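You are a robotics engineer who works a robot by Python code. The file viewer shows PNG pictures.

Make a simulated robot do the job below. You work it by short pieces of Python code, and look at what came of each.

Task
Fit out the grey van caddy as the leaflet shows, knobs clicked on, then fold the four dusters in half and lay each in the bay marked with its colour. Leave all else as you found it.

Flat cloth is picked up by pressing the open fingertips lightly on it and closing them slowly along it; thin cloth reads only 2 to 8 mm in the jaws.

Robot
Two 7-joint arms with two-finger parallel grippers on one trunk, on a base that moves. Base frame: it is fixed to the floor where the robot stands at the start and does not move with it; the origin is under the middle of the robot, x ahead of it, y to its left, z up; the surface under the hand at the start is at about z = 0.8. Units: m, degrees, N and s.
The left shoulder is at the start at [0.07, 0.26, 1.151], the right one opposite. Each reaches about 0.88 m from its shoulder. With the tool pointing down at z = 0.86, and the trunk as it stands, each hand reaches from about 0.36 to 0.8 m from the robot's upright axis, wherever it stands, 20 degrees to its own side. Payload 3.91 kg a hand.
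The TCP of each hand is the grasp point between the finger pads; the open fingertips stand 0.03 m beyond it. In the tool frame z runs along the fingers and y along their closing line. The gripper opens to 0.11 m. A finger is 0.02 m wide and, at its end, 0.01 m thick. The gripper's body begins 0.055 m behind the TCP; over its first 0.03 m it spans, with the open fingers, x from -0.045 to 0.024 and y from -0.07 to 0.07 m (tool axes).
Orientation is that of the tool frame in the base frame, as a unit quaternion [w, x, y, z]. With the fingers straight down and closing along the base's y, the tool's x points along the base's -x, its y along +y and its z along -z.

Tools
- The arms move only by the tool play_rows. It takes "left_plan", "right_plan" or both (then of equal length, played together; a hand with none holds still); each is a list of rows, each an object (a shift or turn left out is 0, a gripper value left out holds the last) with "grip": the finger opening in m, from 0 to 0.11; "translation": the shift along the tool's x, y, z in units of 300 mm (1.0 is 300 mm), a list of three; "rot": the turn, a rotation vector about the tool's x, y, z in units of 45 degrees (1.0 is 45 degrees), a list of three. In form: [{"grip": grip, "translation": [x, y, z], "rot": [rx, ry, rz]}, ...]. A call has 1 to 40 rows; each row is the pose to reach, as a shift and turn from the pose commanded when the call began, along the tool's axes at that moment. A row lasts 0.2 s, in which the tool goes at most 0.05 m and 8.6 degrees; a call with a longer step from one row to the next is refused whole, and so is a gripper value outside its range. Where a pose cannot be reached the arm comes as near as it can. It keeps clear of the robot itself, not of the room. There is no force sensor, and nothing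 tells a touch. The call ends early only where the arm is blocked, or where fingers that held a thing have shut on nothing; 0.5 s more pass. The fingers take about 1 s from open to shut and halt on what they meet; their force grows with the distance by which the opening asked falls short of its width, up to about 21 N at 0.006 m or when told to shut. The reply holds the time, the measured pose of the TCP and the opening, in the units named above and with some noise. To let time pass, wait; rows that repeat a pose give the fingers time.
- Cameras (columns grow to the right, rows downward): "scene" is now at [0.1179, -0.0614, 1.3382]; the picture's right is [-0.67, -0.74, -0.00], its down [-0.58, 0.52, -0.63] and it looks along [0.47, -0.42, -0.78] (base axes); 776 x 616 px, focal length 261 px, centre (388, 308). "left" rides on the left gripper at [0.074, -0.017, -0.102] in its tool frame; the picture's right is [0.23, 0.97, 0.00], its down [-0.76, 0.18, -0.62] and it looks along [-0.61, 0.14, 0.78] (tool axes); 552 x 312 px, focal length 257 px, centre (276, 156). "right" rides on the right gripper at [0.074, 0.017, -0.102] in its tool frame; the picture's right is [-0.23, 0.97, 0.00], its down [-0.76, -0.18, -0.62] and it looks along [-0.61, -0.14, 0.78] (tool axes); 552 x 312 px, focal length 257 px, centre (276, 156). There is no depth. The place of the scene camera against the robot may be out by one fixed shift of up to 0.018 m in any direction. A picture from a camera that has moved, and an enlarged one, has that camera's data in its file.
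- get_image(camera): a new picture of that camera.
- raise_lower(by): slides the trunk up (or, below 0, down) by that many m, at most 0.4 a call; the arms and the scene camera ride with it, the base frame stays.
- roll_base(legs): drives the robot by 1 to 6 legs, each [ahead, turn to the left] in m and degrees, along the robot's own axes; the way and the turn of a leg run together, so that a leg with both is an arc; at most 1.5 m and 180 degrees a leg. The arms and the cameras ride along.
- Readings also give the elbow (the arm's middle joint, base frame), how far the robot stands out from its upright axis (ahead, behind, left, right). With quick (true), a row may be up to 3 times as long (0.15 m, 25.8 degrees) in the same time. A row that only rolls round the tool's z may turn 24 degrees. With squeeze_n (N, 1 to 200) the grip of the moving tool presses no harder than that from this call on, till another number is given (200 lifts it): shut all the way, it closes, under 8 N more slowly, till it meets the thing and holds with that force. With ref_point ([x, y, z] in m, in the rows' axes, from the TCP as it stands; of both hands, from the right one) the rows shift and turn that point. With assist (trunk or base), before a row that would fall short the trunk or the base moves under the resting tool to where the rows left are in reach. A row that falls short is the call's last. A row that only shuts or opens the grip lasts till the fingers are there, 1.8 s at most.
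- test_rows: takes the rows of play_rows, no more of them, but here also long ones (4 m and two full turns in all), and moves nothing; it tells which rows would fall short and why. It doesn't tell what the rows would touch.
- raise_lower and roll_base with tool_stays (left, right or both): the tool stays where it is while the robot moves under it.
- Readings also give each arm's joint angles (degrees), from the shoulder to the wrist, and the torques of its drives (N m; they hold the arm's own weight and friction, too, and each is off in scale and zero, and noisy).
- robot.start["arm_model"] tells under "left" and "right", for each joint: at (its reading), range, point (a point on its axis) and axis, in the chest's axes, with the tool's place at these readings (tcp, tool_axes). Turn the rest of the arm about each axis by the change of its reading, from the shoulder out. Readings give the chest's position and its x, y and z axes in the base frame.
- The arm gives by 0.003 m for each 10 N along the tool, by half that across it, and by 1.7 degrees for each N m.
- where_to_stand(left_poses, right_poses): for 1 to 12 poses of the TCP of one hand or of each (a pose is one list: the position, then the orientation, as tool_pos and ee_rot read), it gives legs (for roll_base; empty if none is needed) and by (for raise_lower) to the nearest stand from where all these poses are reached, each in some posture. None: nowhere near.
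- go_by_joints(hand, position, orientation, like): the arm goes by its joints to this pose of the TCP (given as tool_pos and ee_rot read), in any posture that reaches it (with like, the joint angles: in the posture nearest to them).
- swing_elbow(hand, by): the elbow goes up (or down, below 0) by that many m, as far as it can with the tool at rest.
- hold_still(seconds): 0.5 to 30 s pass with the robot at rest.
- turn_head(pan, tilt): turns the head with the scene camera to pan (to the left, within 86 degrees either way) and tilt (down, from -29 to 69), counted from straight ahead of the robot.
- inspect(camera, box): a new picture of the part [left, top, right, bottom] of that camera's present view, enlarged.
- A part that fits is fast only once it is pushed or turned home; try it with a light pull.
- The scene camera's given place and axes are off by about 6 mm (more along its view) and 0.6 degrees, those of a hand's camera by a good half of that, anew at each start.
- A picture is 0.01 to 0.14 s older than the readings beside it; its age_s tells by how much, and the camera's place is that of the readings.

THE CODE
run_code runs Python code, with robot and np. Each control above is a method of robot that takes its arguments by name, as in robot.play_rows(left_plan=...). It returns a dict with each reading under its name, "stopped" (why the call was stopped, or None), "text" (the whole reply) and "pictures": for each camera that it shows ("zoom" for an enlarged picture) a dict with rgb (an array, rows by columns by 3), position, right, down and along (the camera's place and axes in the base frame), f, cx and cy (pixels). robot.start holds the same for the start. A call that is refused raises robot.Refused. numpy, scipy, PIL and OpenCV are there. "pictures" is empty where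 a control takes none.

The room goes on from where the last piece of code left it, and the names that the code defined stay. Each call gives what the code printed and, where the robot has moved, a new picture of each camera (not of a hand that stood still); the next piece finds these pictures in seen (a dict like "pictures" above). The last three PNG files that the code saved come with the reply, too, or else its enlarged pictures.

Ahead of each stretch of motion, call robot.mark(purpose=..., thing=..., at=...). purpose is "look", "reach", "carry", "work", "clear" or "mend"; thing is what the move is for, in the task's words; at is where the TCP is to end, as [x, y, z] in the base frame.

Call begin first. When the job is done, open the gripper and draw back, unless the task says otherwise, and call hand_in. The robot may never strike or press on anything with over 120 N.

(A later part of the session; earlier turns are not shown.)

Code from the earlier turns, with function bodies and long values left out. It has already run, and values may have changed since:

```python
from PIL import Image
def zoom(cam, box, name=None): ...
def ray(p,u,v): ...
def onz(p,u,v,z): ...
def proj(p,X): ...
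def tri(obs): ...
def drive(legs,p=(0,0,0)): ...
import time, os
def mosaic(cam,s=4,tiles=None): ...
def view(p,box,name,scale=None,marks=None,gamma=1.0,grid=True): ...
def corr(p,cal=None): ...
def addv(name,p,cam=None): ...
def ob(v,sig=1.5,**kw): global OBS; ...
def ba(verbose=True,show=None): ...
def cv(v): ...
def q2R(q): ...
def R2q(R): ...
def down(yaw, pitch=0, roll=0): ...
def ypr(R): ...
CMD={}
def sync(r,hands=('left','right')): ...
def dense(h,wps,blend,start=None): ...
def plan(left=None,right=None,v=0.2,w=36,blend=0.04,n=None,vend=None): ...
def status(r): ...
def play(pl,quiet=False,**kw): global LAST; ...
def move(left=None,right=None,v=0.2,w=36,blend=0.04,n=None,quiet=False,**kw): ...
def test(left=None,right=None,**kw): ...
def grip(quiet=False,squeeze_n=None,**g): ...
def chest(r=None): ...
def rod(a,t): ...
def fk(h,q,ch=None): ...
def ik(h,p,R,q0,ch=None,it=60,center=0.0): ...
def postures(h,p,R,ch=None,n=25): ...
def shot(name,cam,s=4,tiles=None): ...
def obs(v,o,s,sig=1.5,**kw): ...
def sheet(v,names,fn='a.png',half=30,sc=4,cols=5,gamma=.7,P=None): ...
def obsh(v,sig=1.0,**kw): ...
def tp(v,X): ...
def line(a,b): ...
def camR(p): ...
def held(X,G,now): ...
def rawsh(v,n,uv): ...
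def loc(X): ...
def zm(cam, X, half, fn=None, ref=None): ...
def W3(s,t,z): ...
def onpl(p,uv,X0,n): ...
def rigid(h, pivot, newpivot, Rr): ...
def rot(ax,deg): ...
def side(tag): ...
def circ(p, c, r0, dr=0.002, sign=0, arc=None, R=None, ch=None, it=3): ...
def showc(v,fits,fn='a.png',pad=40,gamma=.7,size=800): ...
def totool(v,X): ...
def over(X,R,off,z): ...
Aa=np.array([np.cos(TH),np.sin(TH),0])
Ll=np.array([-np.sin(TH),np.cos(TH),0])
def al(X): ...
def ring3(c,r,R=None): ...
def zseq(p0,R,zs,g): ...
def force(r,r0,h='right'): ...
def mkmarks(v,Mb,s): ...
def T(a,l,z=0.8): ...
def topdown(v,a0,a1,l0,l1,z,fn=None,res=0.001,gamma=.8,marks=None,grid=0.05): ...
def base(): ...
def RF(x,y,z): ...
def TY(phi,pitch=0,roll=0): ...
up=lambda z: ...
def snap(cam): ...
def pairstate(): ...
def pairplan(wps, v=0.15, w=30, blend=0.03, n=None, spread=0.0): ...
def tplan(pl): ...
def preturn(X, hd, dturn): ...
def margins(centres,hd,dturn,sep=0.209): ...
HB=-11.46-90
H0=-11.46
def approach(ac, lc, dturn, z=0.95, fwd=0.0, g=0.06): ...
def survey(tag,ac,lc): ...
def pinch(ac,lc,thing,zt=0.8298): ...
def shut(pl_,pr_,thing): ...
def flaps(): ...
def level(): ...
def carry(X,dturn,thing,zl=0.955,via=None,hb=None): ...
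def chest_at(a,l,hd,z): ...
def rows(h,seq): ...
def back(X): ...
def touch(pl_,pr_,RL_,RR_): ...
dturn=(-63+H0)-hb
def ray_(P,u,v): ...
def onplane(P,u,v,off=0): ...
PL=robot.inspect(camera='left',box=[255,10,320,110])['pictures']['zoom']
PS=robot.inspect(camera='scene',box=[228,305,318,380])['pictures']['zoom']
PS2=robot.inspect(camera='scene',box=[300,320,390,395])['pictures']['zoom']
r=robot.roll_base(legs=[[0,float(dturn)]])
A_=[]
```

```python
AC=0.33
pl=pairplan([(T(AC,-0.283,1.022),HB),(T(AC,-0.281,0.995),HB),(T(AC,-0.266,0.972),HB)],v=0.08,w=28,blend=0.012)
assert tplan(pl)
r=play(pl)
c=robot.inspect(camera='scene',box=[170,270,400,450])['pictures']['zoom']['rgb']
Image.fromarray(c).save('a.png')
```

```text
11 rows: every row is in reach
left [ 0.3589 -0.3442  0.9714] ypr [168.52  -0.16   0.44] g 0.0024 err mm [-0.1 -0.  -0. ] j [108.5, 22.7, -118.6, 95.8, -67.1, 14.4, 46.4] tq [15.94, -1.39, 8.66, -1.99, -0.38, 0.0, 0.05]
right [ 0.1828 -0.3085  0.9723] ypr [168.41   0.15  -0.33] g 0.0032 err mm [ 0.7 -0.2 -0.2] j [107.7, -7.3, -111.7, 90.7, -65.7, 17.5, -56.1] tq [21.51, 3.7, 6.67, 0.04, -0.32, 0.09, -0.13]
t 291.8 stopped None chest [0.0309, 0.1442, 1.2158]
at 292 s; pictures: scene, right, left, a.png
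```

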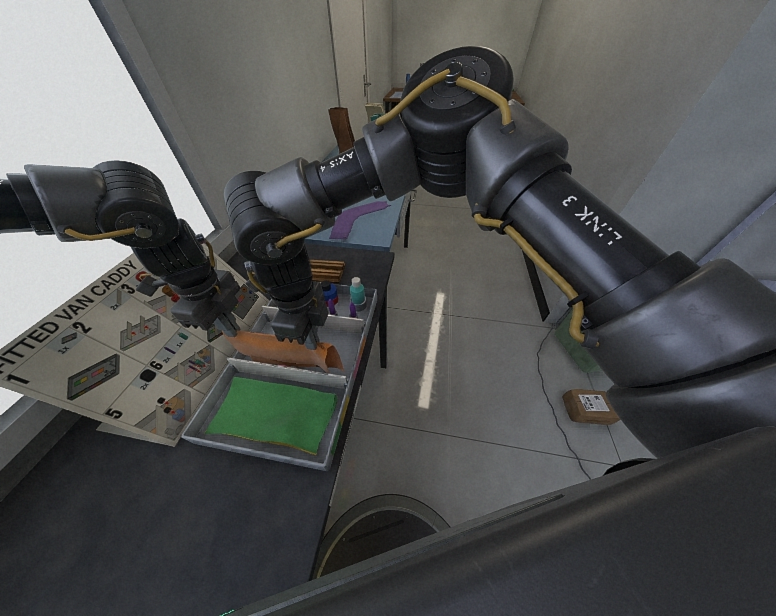

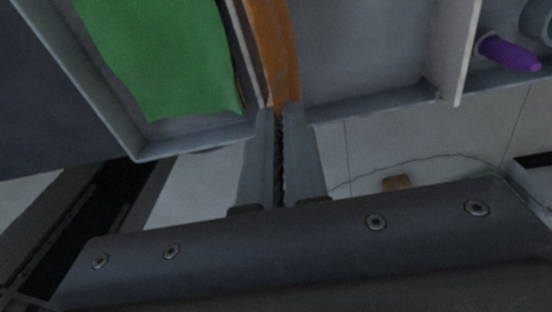

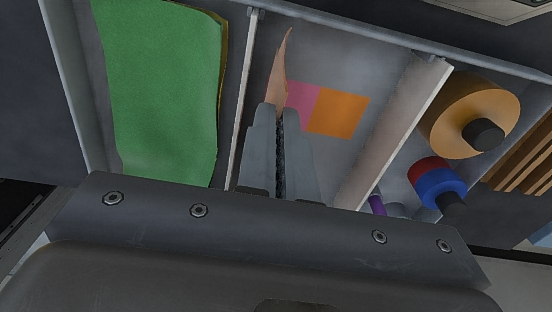

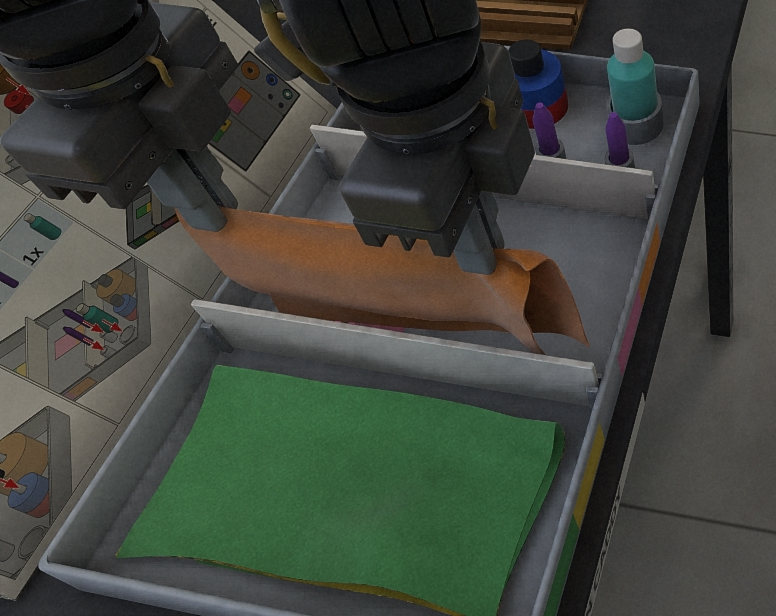

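```python
path=[(-0.271,0.950),(-0.292,0.931),(-0.323,0.902),(-0.353,0.877),(-0.373,0.848)]
pl=pairplan([(T(AC,l,z),HB) for l,z in path],v=0.07,w=28,blend=0.012)
assert tplan(pl)
r=play(pl)
c=robot.inspect(camera='scene',box=[200,270,400,430])['pictures']['zoom']['rgb']
Image.fromarray(c).save('a.png')
```

```text
15 rows: every row is in reach
left [ 0.3385 -0.4482  0.8489] ypr [168.64  -0.15   0.33] g 0.0024 err mm [0.7 0.9 1.4] j [90.8, 4.0, -125.5, 52.4, -60.8, 21.2, 28.4] tq [17.2, -0.68, 5.69, -2.46, -0.06, -0.02, 0.06]
right [ 0.1611 -0.4132  0.8498] ypr [168.41   0.03  -0.34] g 0.0032 err mm [ 0.3 -0.   1.3] j [92.6, -8.0, -123.7, 64.0, -59.6, 17.0, -78.7] tq [22.75, 1.94, 4.62, -0.16, -0.69, 0.1, -0.2]
t 295.8 stopped None chest [0.0307, 0.1449, 1.2171]
at 296 s; pictures: scene, right, left, a.png
```

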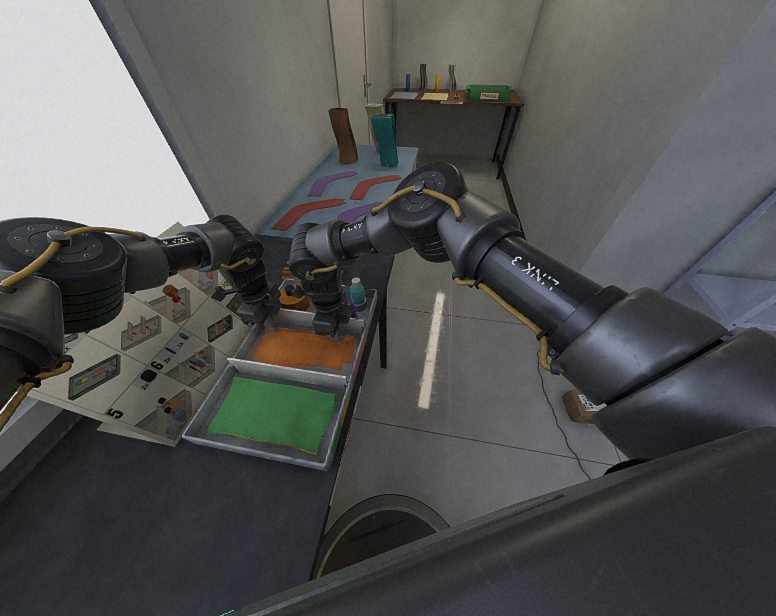

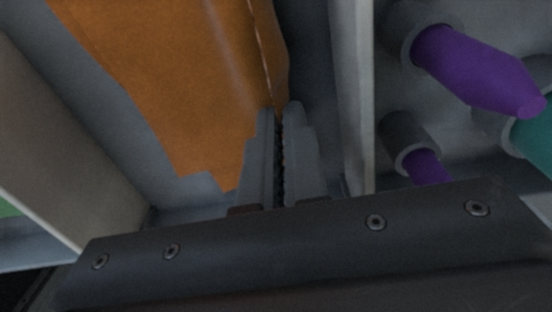

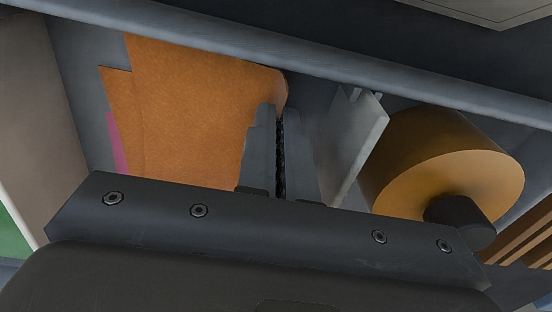

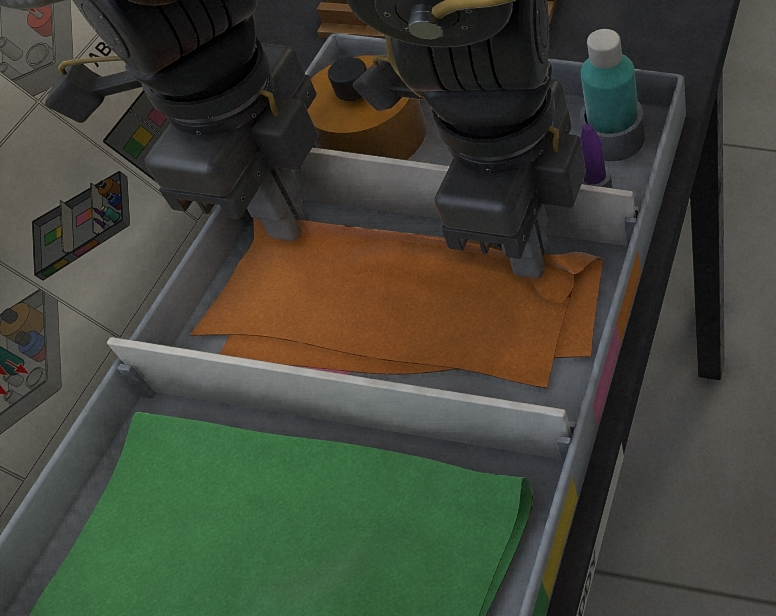

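```python
shot('Lo3','left',2,lambda i,j:True); shot('Ro3','right',2,lambda i,j:True); shot('So3','scene',4,lambda i,j:i in(1,) and j in (1,2))
A_=[]
for v in ('Lo3','Ro3','So3'):
    topdown(v,0.15,0.48,-0.43,-0.22,0.8085,'t.png',res=0.0005,grid=0.02); A_.append(np.array(Image.open('t.png')))
os.remove('t.png');Image.fromarray(np.hstack(A_)).save('a.png')
c=robot.inspect(camera='scene',box=[310,320,370,380])['pictures']['zoom']['rgb']
Image.fromarray(c).save('b.png')
```

```text
at 296 s; pictures: a.png, b.png
```

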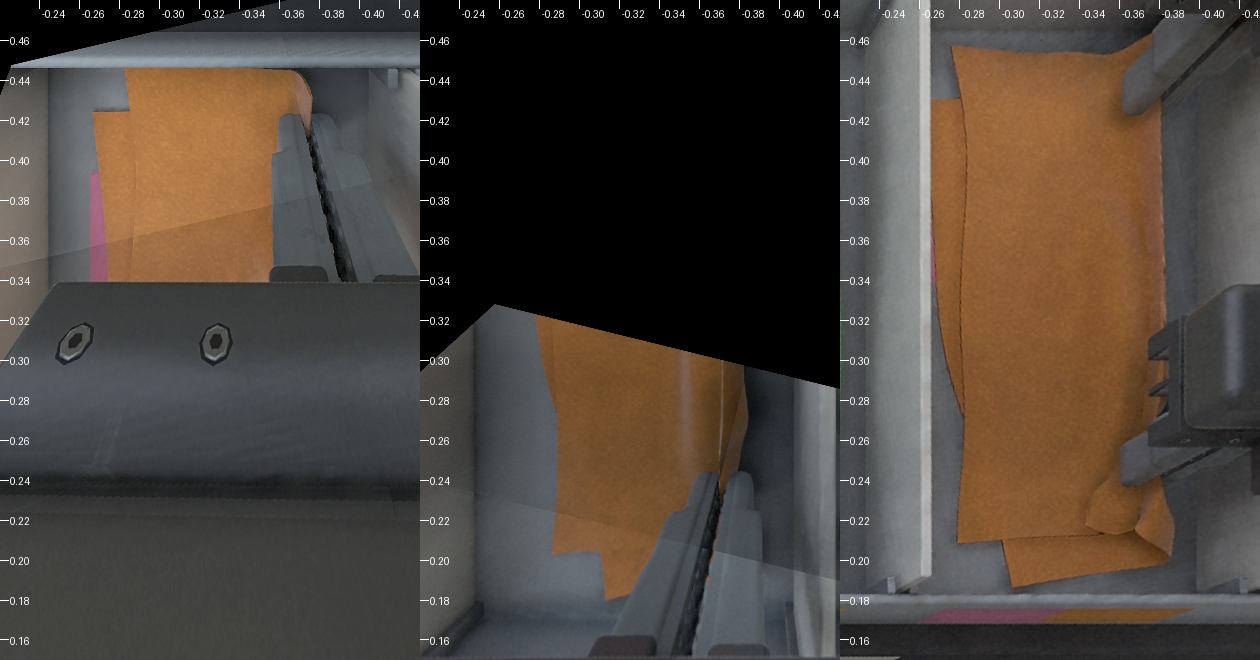

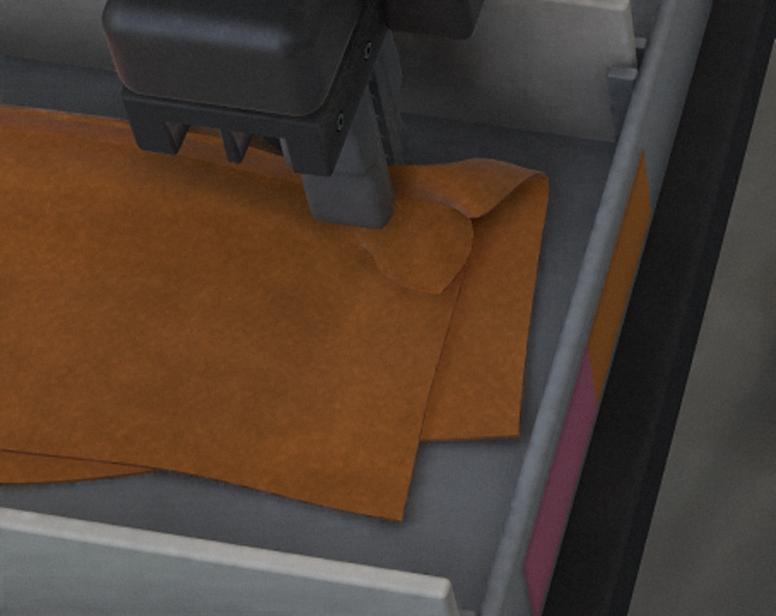

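```python
RLb,RRb=CMD['left'][1],CMD['right'][1]
aL=al(CMD['left'][0])[0]; aR=al(CMD['right'][0])[0]
robot.mark(purpose="clear",thing="orange duster",at=[float(x) for x in T(aL,-0.35,0.97)])
grip(left=0.02,right=0.02,quiet=True)
r=move(left=[(T(aL,-0.375,0.89),RLb,0.02),(T(aL-0.01,-0.345,0.97),RLb,0.02)],
       right=[(T(aR,-0.374,0.885),RRb,0.02),(T(0.228,-0.33,0.89),RRb,0.01),(T(0.222,-0.289,0.868),RRb,0.0)],v=0.11,blend=0.02)
c=robot.inspect(camera='scene',box=[230,290,390,420])['pictures']['zoom']['rgb']
Image.fromarray(c).save('b.png')
shot('Lo3','left',2,lambda i,j:True); shot('Ro3','right',2,lambda i,j:True); shot('So3','scene',4,lambda i,j:i in(1,) and j in (1,2))
A_=[]
for v in ('Lo3','Ro3','So3'):
    topdown(v,0.15,0.48,-0.43,-0.22,0.8085,'t.png',res=0.0005,grid=0.02,marks=[[(0.212,-0.279),(0.232,-0.279),(0.232,-0.299),(0.212,-0.299),(0.212,-0.279)]]); A_.append(np.array(Image.open('t.png')))
os.remove('t.png');Image.fromarray(np.hstack(A_)).save('a.png')
```

```text
left [ 0.3332 -0.4192  0.9699] ypr [168.64  -0.15   0.33] g 0.0206 err mm [-0.4  0.4 -0.1] j [103.8, 11.5, -116.9, 71.7, -70.8, 20.0, 35.1] tq [17.38, -0.84, 7.66, -2.87, -0.2, 0.27, -0.01]
right [ 0.1596 -0.3276  0.8679] ypr [168.29  -0.23  -0.02] g 0.0 err mm [-0.6 -0.3 -0.1] j [94.9, -5.1, -116.5, 86.4, -63.2, 6.4, -62.5] tq [21.9, 0.84, 7.02, 0.6, -0.1, -0.04, -0.1]
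t 298.9 stopped None chest [0.0307, 0.1442, 1.2169]
at 299 s; pictures: scene, right, left, b.png, a.png
```

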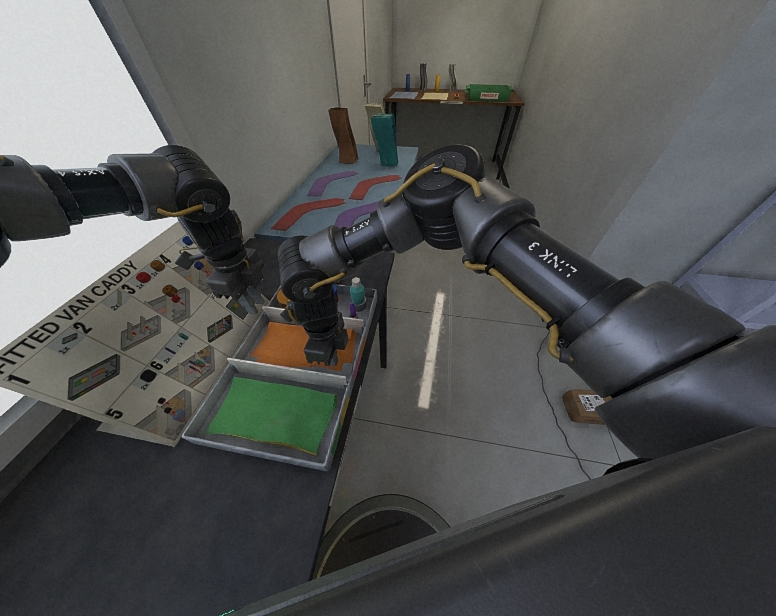

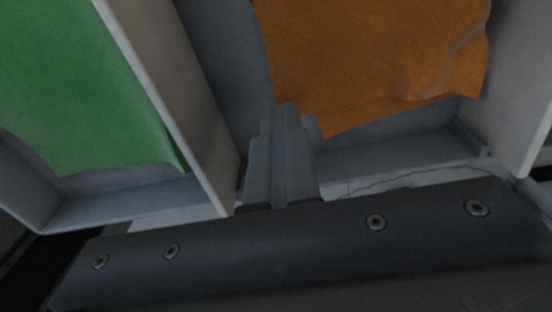

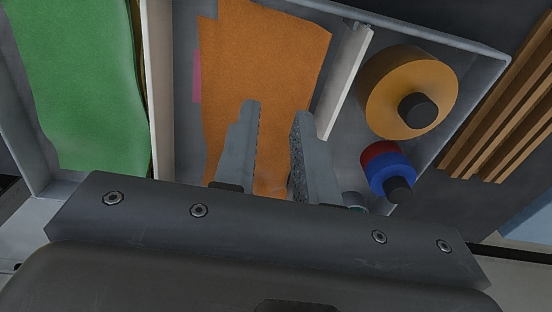

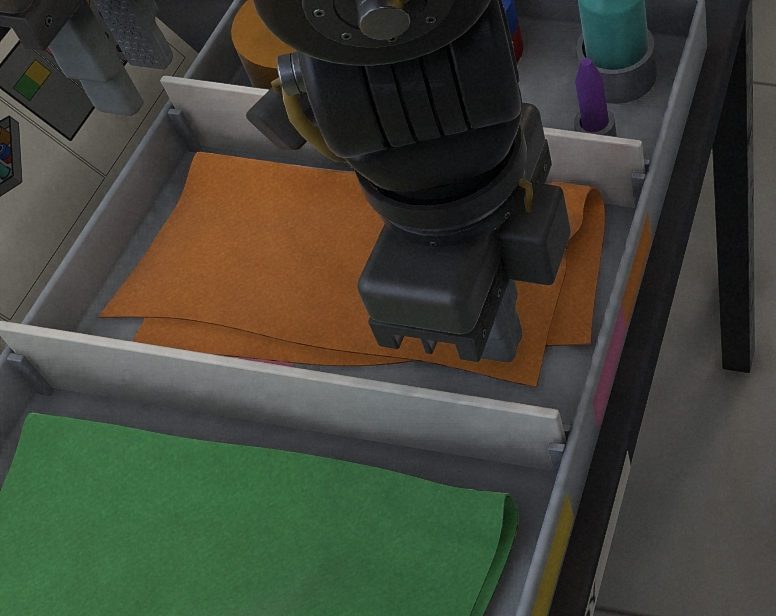

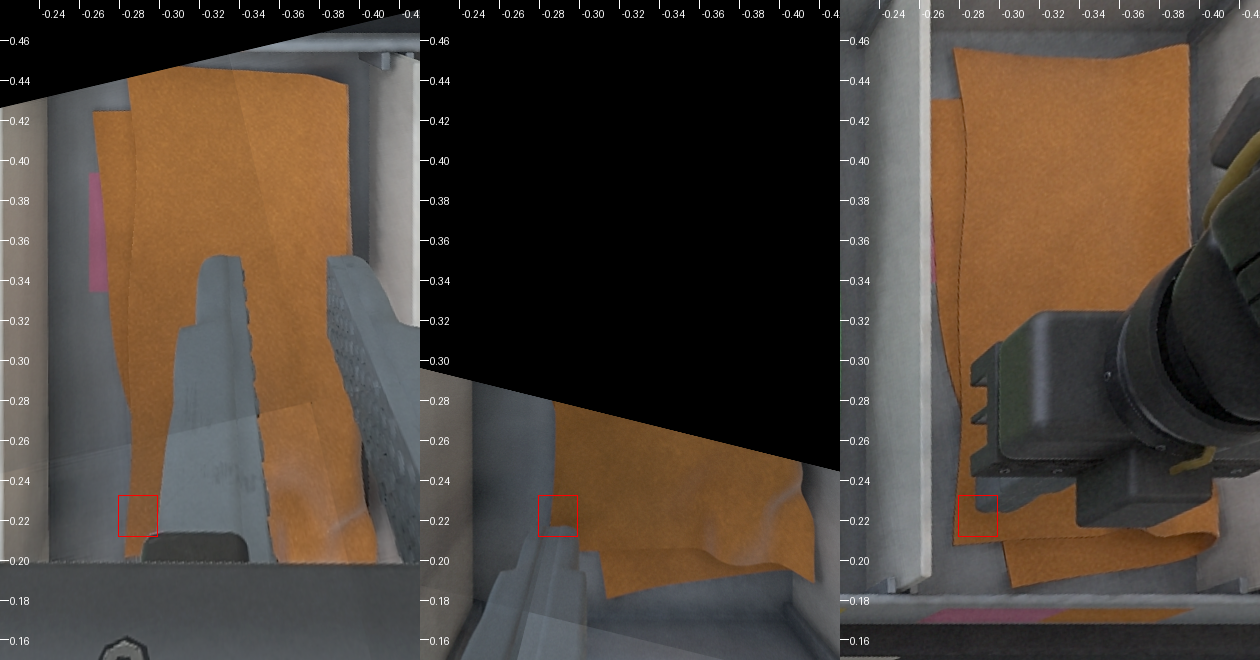

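```python
robot.mark(purpose="mend",thing="orange duster",at=[float(x) for x in T(0.196,-0.301,0.838)])
rf=move(right=[(T(0.219,-0.292,0.846),RRb,0.0)],v=0.06,quiet=True)
r=move(right=[(T(0.219,-0.292,0.8378),RRb,0.0)],v=0.03,n=3); print(force(r,rf,'right'),al(np.array(r['right_tool_pos'])))
c=robot.inspect(camera='right',box=[200,40,400,180])['pictures']['zoom']['rgb']
Image.fromarray(c).save('b.png')
```

```text
left [ 0.333  -0.4186  0.9702] ypr [168.64  -0.15   0.33] g 0.0206 err mm [-0.6  1.   0.2] j [103.7, 11.4, -117.0, 71.6, -70.8, 20.0, 35.1] tq [17.2, -0.19, 7.95, -2.68, -0.04, 0.15, 0.04]
right [ 0.1565 -0.3301  0.8406] ypr [168.29  -0.24   0.09] g 0.0 err mm [-0.1 -0.4  2.8] j [91.9, -5.4, -118.4, 84.0, -61.5, 4.6, -64.3] tq [19.35, 0.53, 5.33, 0.6, 0.18, 0.0, -0.23]
t 301.1 stopped None chest [0.0304, 0.1452, 1.2171]
[-0.7  0.3  7.2] [ 0.219  -0.2924  0.8406]
at 301 s; pictures: scene, right, b.png
```

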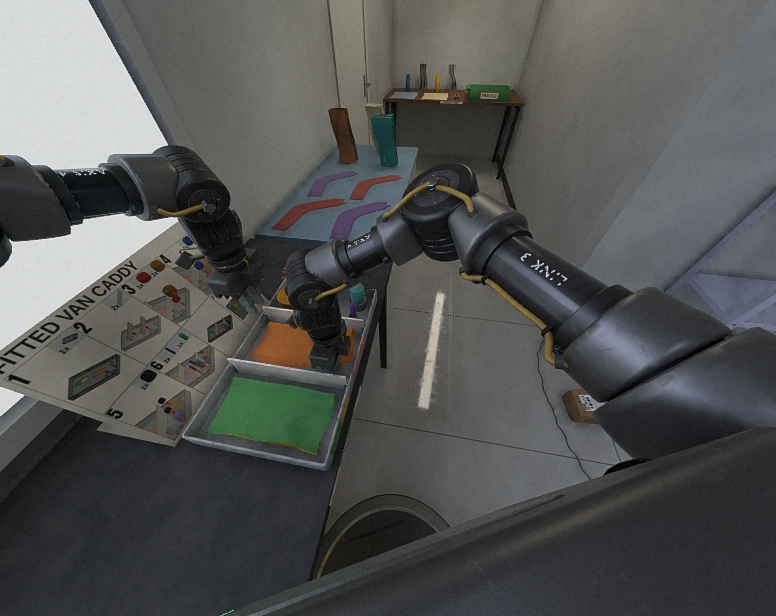

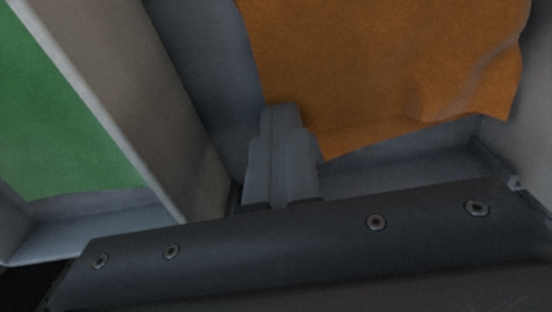

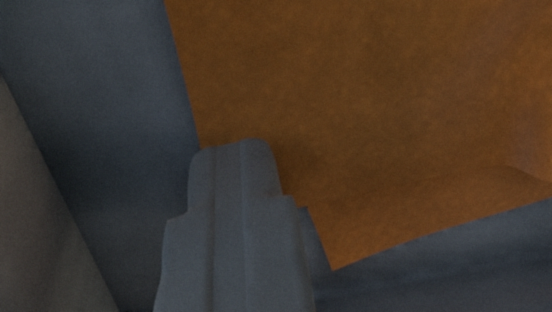

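```python
r=move(right=[(T(0.219,-0.292,0.8392),RRb,0.0),(T(0.203,-0.295,0.8392),RRb,0.0),(T(0.196,-0.300,0.8392),RRb,0.0)],v=0.025,blend=0.004); print(force(r,rf,'right'),al(np.array(r['right_tool_pos'])))
def tri3(tag,marks=None,z=0.8095):
    shot('L'+tag,'left',2,lambda i,j:True); shot('R'+tag,'right',2,lambda i,j:True); shot('S'+tag,'scene',4,lambda i,j:i in(1,2) and j in (1,2))
    A_=[]
    for v in ('L'+tag,'R'+tag,'S'+tag):
        topdown(v,0.15,0.48,-0.43,-0.22,z,'t.png',res=0.0005,grid=0.02,marks=marks); A_.append(np.array(Image.open('t.png')))
    os.remove('t.png');Image.fromarray(np.hstack(A_)).save('a.png')
tri3('o4')
c=robot.inspect(camera='scene',box=[230,290,390,420])['pictures']['zoom']['rgb']
Image.fromarray(c).save('b.png')
```

```text
left [ 0.3334 -0.4189  0.9699] ypr [168.64  -0.15   0.33] g 0.0206 err mm [-0.2  0.7 -0.1] j [103.7, 11.4, -117.0, 71.6, -70.9, 20.0, 35.0] tq [17.54, -0.21, 7.9, -2.52, -0.09, 0.21, 0.05]
right [ 0.1335 -0.3322  0.8408] ypr [168.41  -0.34  -0.03] g 0.0 err mm [1.  0.8 1.6] j [92.2, -1.7, -118.4, 88.5, -61.2, 2.8, -64.1] tq [21.95, 2.1, 5.43, 0.93, -0.57, -0.1, -0.15]
t 302.8 stopped None chest [0.0308, 0.1447, 1.2169]
[3.3 0.2 0.2] [ 0.1968 -0.2991  0.8408]
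at 303 s; pictures: scene, right, a.png, b.png
```

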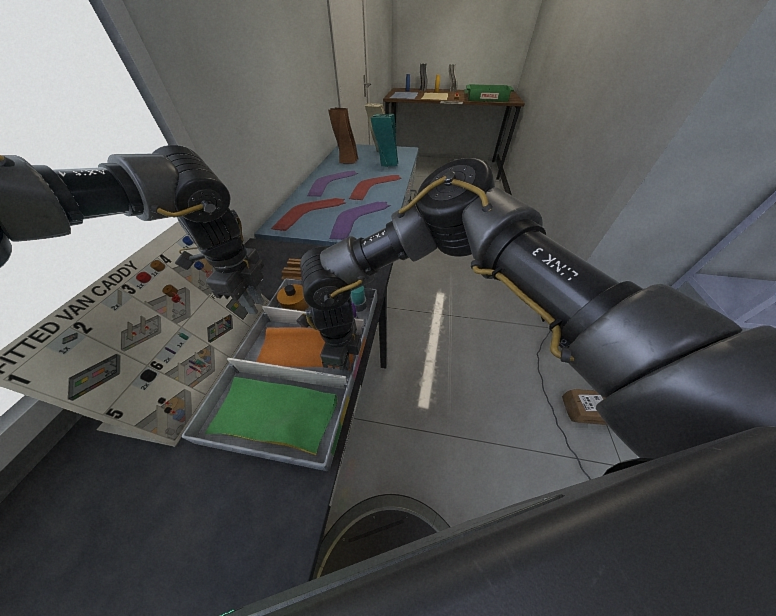

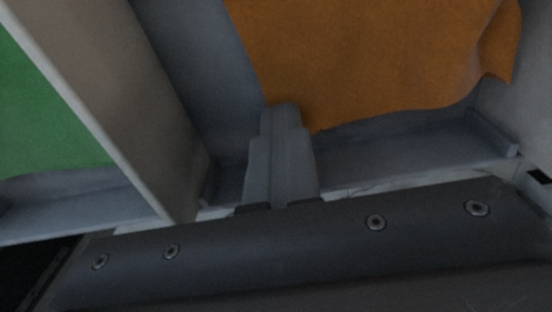

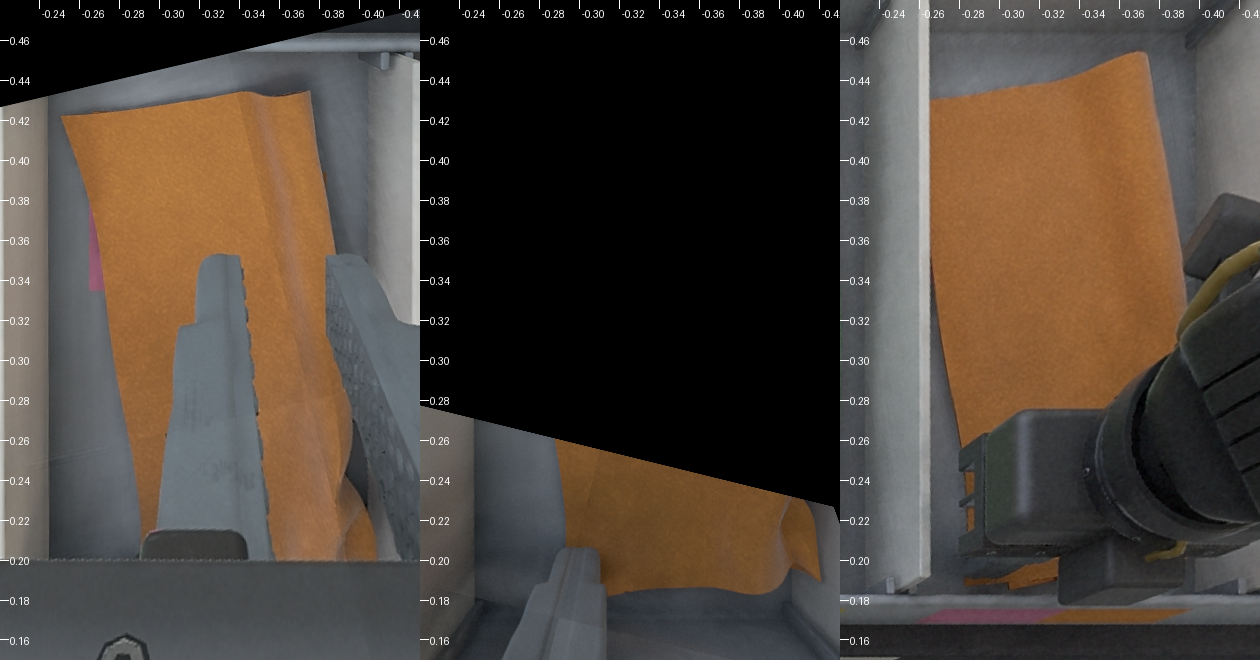

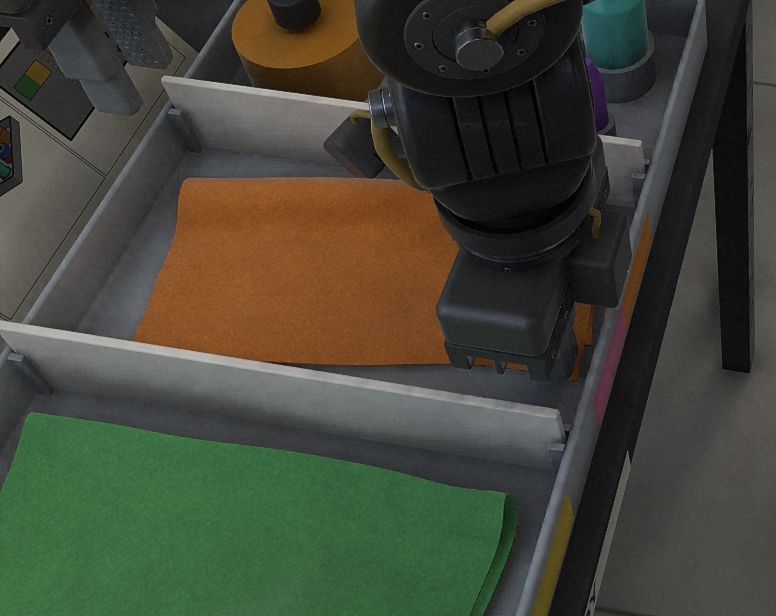

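```python
c,hb=base(); dturn=(16+H0)-hb; print(dturn)
robot.mark(purpose="reach",thing="pink duster",at=[float(x) for x in T(0.588,0.28,0.83)])
Rp=down(-91+H0-dturn)
r=move(left=[(RF(0.535,0.14,0.985),Rp,0.06)],
       right=[(T(0.197,-0.300,0.88),RRb,0.0),(T(0.21,-0.295,0.93),RRb,0.02),(RF(0.485,-0.04,0.985),Rp,0.06)],v=0.13,blend=0.03)
print(r['text'])
c=robot.inspect(camera='scene',box=[230,290,390,420])['pictures']['zoom']['rgb']
Image.fromarray(c).save('b.png'); tri3('o5')
```

```text
80.57045944638199
left [ 0.2951 -0.3404  0.9853] ypr [177.25  -0.34  -0.01] g 0.0584 err mm [-0.7  0.3  0.3] j [108.4, 16.5, -113.8, 97.4, -69.8, 15.1, 63.2] tq [15.52, -0.37, 8.66, -2.3, -0.08, 0.3, -0.01]
right [ 0.1088 -0.3359  0.9851] ypr [176.79   0.11   0.23] g 0.0598 err mm [-0.3 -0.3  0.1] j [109.1, 4.3, -111.1, 100.6, -67.5, 15.0, -67.1] tq [21.27, 1.87, 7.01, -0.54, -0.06, 0.04, -0.2]
t 305.1 stopped None chest [0.0305, 0.1442, 1.215]
clock: 305.1
left_tool_pos: [0.2951, -0.3404, 0.9853]
left_ee_rot: [0.0, 1.0, -0.024, 0.003]
left_grip_width: 0.0584
left_joint angles: [108.4, 16.5, -113.8, 97.4, -69.8, 15.1, 63.2]
left_joint torques: [15.52, -0.37, 8.66, -2.3, -0.08, 0.3, -0.01]
left_elbow: [0.463, -0.187, 1.321]
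right_tool_pos: [0.1088, -0.3359, 0.9851]
right_ee_rot: [0.002, 1.0, -0.028, -0.001]
right_grip_width: 0.0598
right_joint angles: [109.1, 4.3, -111.1, 100.6, -67.5, 15.0, -67.1]
right_joint torques: [21.27, 1.87, 7.01, -0.54, -0.06, 0.04, -0.2]
right_elbow: [-0.117, -0.338, 1.328]
left joints allow a turn about the tool's z of: [240.0, -110.0]
right joints allow a turn about the tool's z of: [240.0, -110.0]
trunk travel left (down, up): [-0.726, 0.214]
robot x, y, heading: [0.0324, 0.1456, -76.0]
stands out: [0.6, 0.28, 0.41, 0.33]
chest position: [0.0305, 0.1442, 1.215]
chest axes: [[0.2414, -0.9704, -0.0002], [0.9704, 0.2414, 0.0002], [-0.0001, -0.0003, 1.0]]
head pan, tilt: [-15.1, 48.1]
at 305 s; pictures: scene, right, left, b.png, a.png
```

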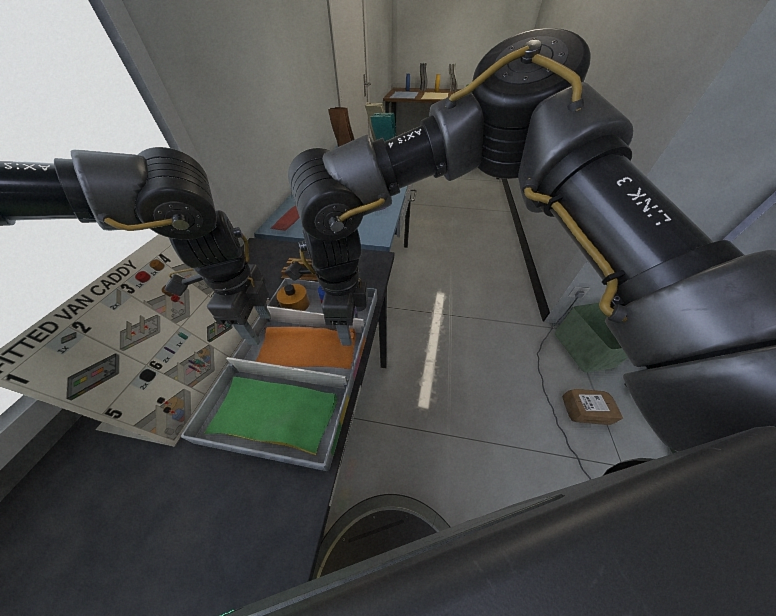

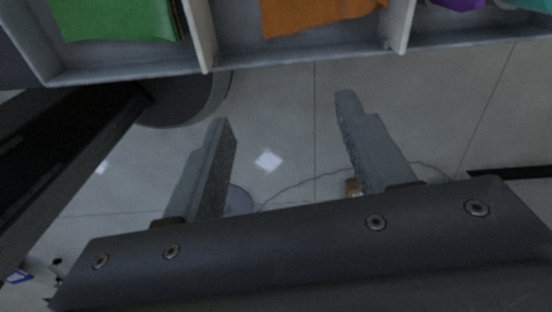

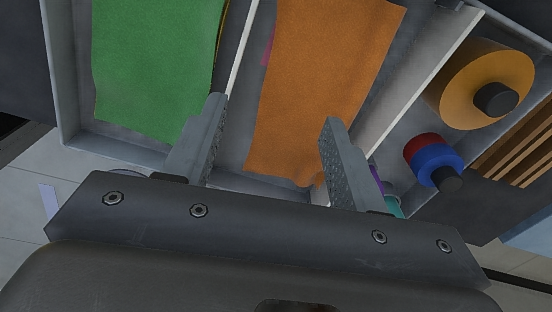

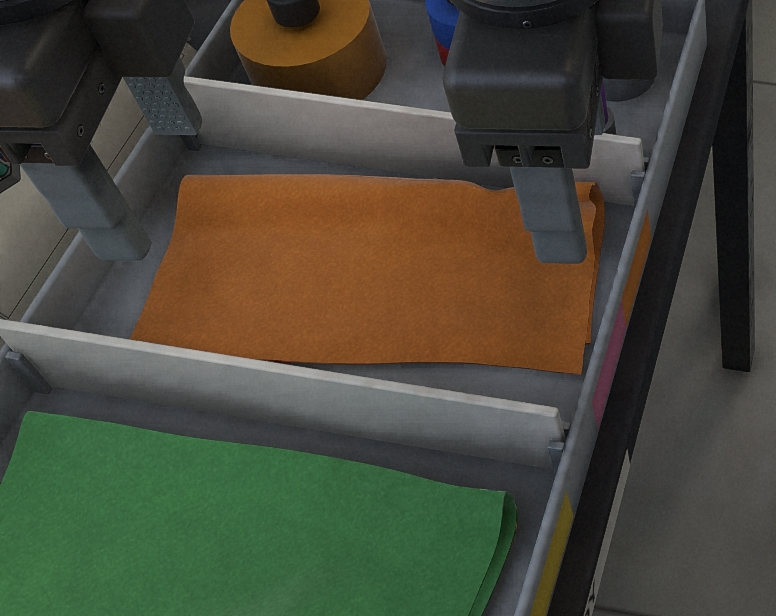

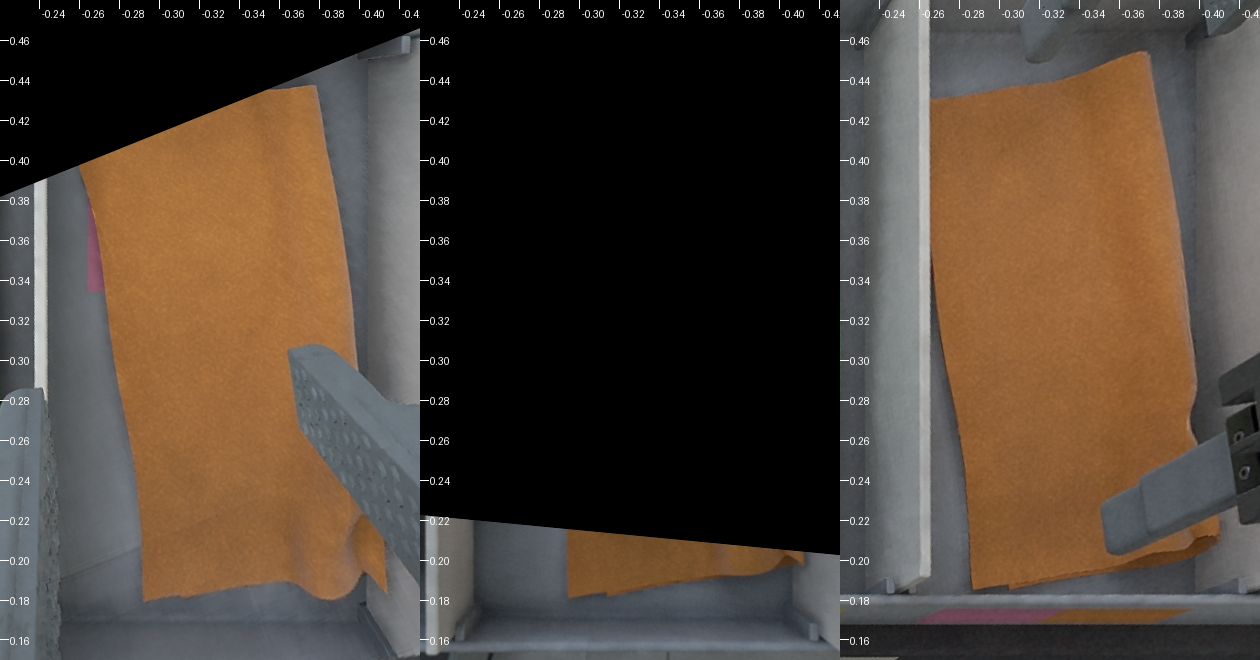

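```python
r=robot.roll_base(legs=[[0,77.0]]); LAST=r; sync(r); print(r['text'])
print(al(CMD['left'][0]),al(CMD['right'][0]),base()[1]-H0, al(np.array(r['left_elbow'])))
shot('Sp','scene',4,lambda i,j:i in(1,2) and j in (1,2))
topdown('Sp',0.43,0.75,0.20,0.55,0.801,'a.png',res=0.0005,grid=0.02,marks=[[(0.59,0.468)],[(0.588,0.283)]])
```

```text
clock: 309.2
left_tool_pos: [0.5644, 0.2863, 0.9847]
left_ee_rot: [-0.002, 0.802, 0.598, 0.001]
left_grip_width: 0.0584
left_joint angles: [108.4, 16.5, -113.8, 97.4, -69.8, 15.1, 63.1]
left_joint torques: [16.03, -0.27, 8.79, -1.99, -0.1, 0.22, 0.04]
left_elbow: [0.456, 0.486, 1.32]
right_tool_pos: [0.5157, 0.1062, 0.9853]
right_ee_rot: [0.001, 0.802, 0.598, 0.001]
right_grip_width: 0.0598
right_joint angles: [109.1, 4.3, -111.1, 100.6, -67.4, 15.0, -67.6]
right_joint torques: [21.99, 2.17, 6.94, -0.59, -0.17, 0.03, -0.19]
right_elbow: [0.464, -0.114, 1.328]
trunk travel left (down, up): [-0.725, 0.215]
robot x, y, heading: [0.0299, 0.1467, 0.1]
stands out: [0.6, 0.28, 0.41, 0.33]
chest position: [0.0308, 0.1448, 1.215]
chest axes: [[1.0, 0.0028, -0.0002], [-0.0028, 1.0, -0.0003], [0.0002, 0.0003, 1.0]]
head pan, tilt: [-15.1, 48.1]
[0.4963 0.3927 0.9847] [0.4843 0.2065 0.9853] 11.620426037310681 [0.3503 0.5669 1.32  ]
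at 309 s; pictures: scene, right, left, a.png
```

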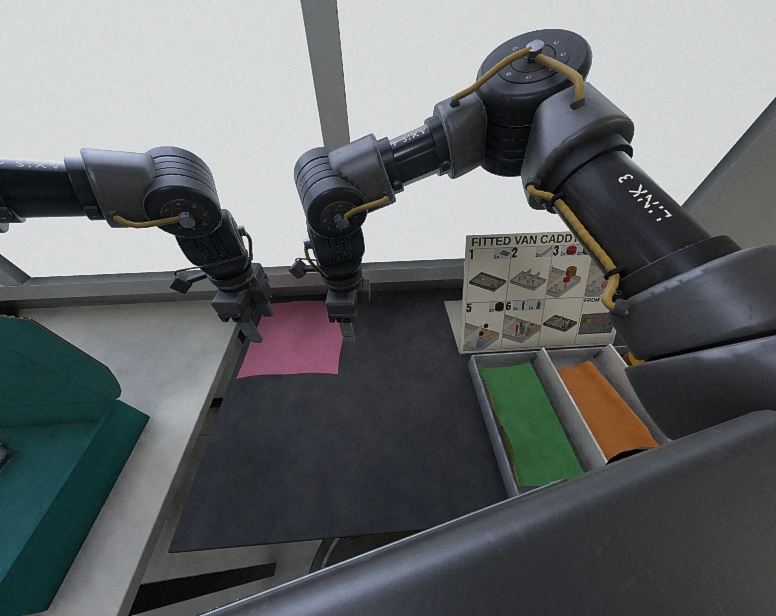

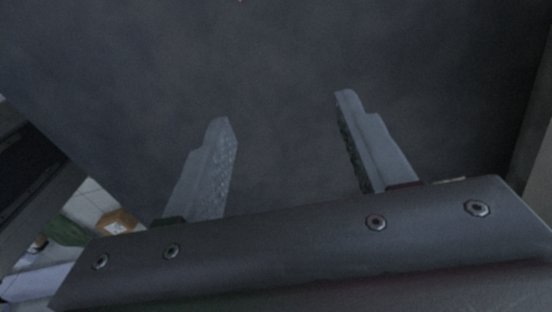

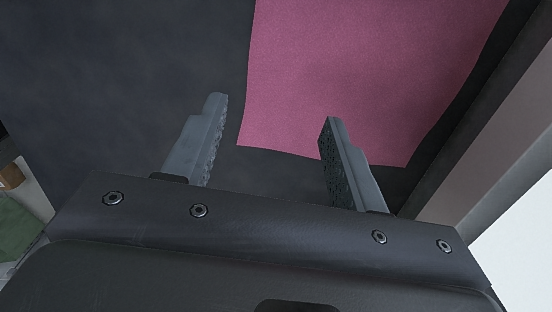

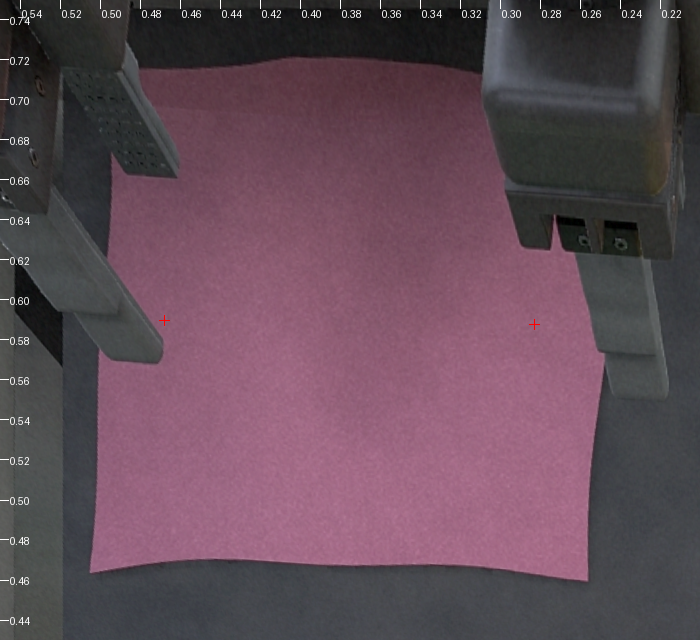

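```python
RP=TY(-91)
pl_=T(0.590,0.476,0.83); pr_=T(0.587,0.272,0.83)
W=dict(left=[(pl_+up(.10)-0.03*Aa-0.025*Ll,RP,0.06),(pl_+up(.05),RP,0.06)],right=[(pr_+up(.10)-0.03*Aa-0.02*Ll,RP,0.06),(pr_+up(.05),RP,0.06)])
print(test(left=W['left']+[(pl_,RP)],right=W['right']+[(pr_,RP)]))
r=move(**W,v=0.14)
shot('Lp','left',2,lambda i,j:True); shot('Rp','right',2,lambda i,j:True); shot('Sp2','scene',4,lambda i,j:i in(1,2) and j in (1,2))
A_=[]
for v in ('Lp','Rp','Sp2'):
    topdown(v,0.43,0.75,0.22,0.53,0.801,'t.png',res=0.0006,grid=0.02,marks=[[(0.59,0.476)],[(0.587,0.272)]]); A_.append(np.array(Image.open('t.png')))
os.remove('t.png');Image.fromarray(np.hstack(A_)).save('a.png')
```

```text
8 rows: every row is in reach
{'stopped': None, 'text': 'every row is in reach', 'every row is in reach': '', 'pictures': {}}
left [0.6731 0.3485 0.8802] ypr [-102.5   -0.     0. ] g 0.0584 err mm [ 0.3 -0.8  0.2] j [95.4, 11.7, -124.1, 61.5, -62.7, 19.9, 40.3] tq [17.68, -0.02, 6.89, -2.91, -0.01, 0.14, 0.04]
right [0.6288 0.1497 0.88  ] ypr [-102.34   -0.18    0.14] g 0.0598 err mm [-0.5 -0.2  0. ] j [95.5, -11.8, -126.1, 56.4, -60.3, 24.2, -94.6] tq [25.58, 1.98, 5.12, -1.07, 0.01, -0.09, -0.13]
t 311.4 stopped None chest [0.0308, 0.1444, 1.215]
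at 311 s; pictures: scene, right, left, a.png
```

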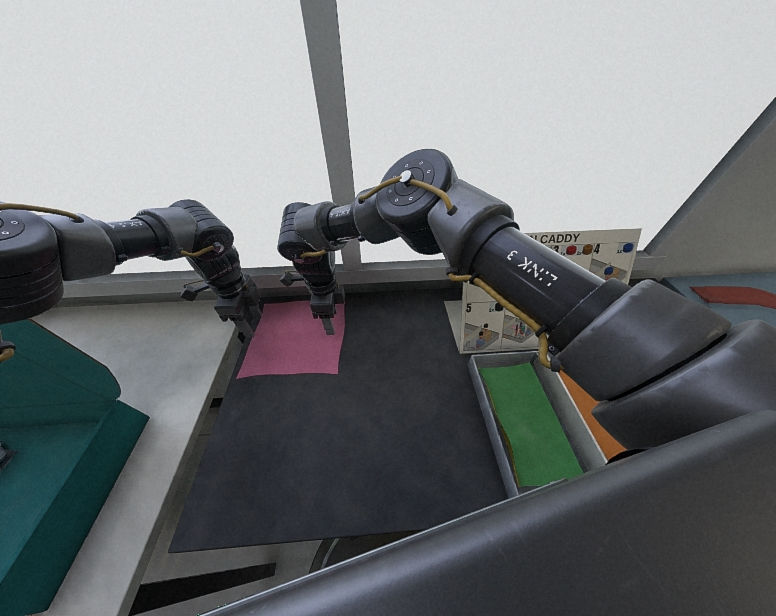

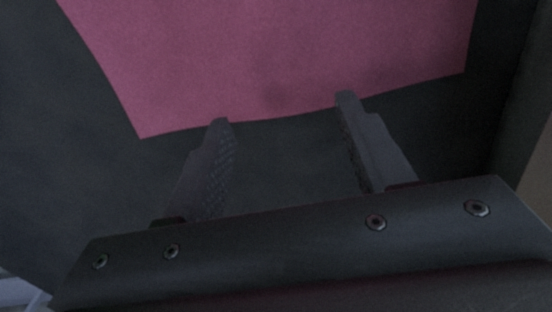

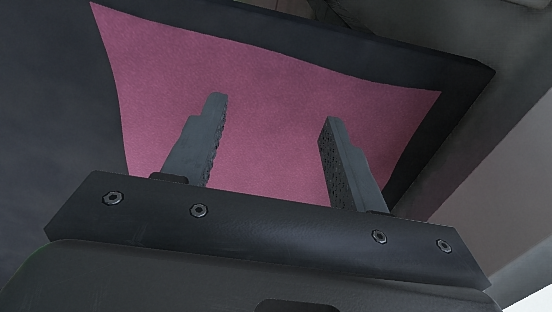

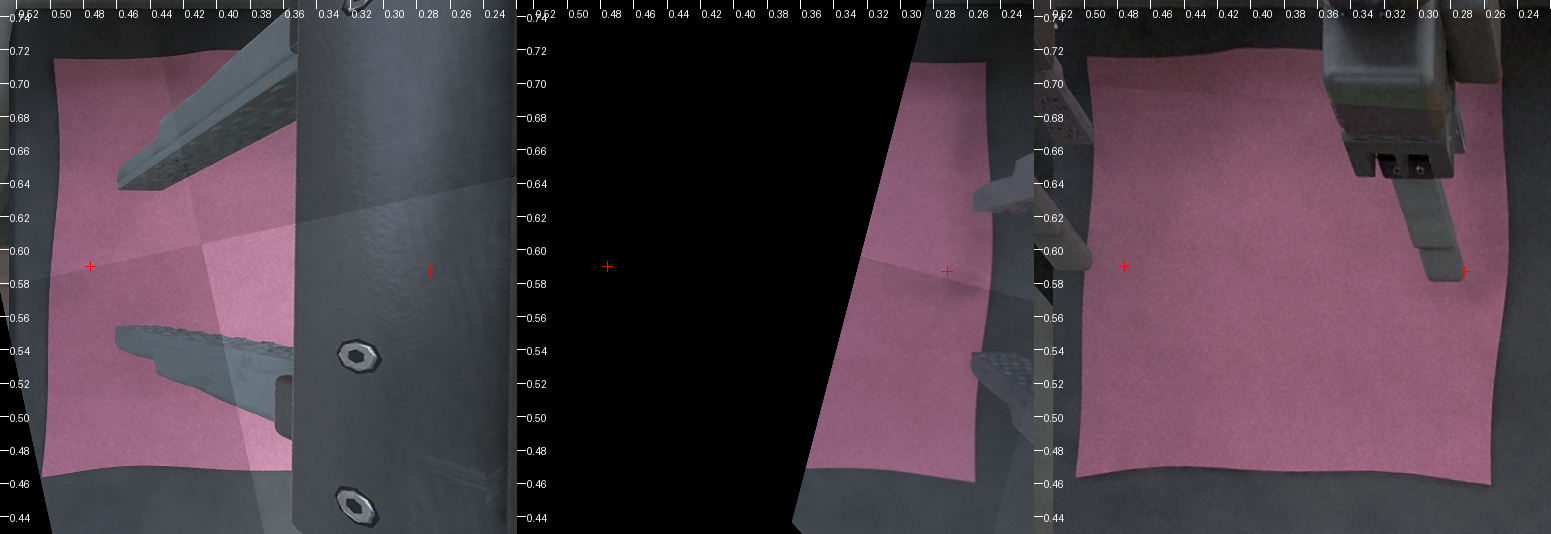

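```python
pl_=T(0.590,0.476,0.8282); pr_=T(0.5875,0.271,0.8295)
rf=move(left=[(pl_+up(.01),RP,0.06)],right=[(pr_+up(.01),RP,0.06)],v=0.1,quiet=True)
r=move(left=[(pl_,RP)],right=[(pr_,RP)],v=0.03,n=3); print(force(r,rf,'left'),force(r,rf,'right'))
```

```text
left [0.673  0.3489 0.8308] ypr [-102.5    -0.02    0.16] g 0.0584 err mm [ 0.2 -0.4  2.6] j [89.9, 10.1, -125.4, 56.3, -59.3, 18.6, 38.8] tq [15.9, -1.36, 5.61, -1.9, -0.45, 0.55, 0.03]
right [0.6293 0.1484 0.8323] ypr [-102.34   -0.18    0.14] g 0.0598 err mm [-0.3 -0.5  2.8] j [89.0, -13.2, -127.0, 49.7, -59.6, 21.9, -98.2] tq [20.55, 0.03, 3.47, -0.31, 0.02, 0.05, -0.2]
t 313.7 stopped None chest [0.0297, 0.1445, 1.2151]
[1.4 0.7 3.4] [-0.1 -0.9  8.8]
at 314 s; pictures: scene, right, left
```

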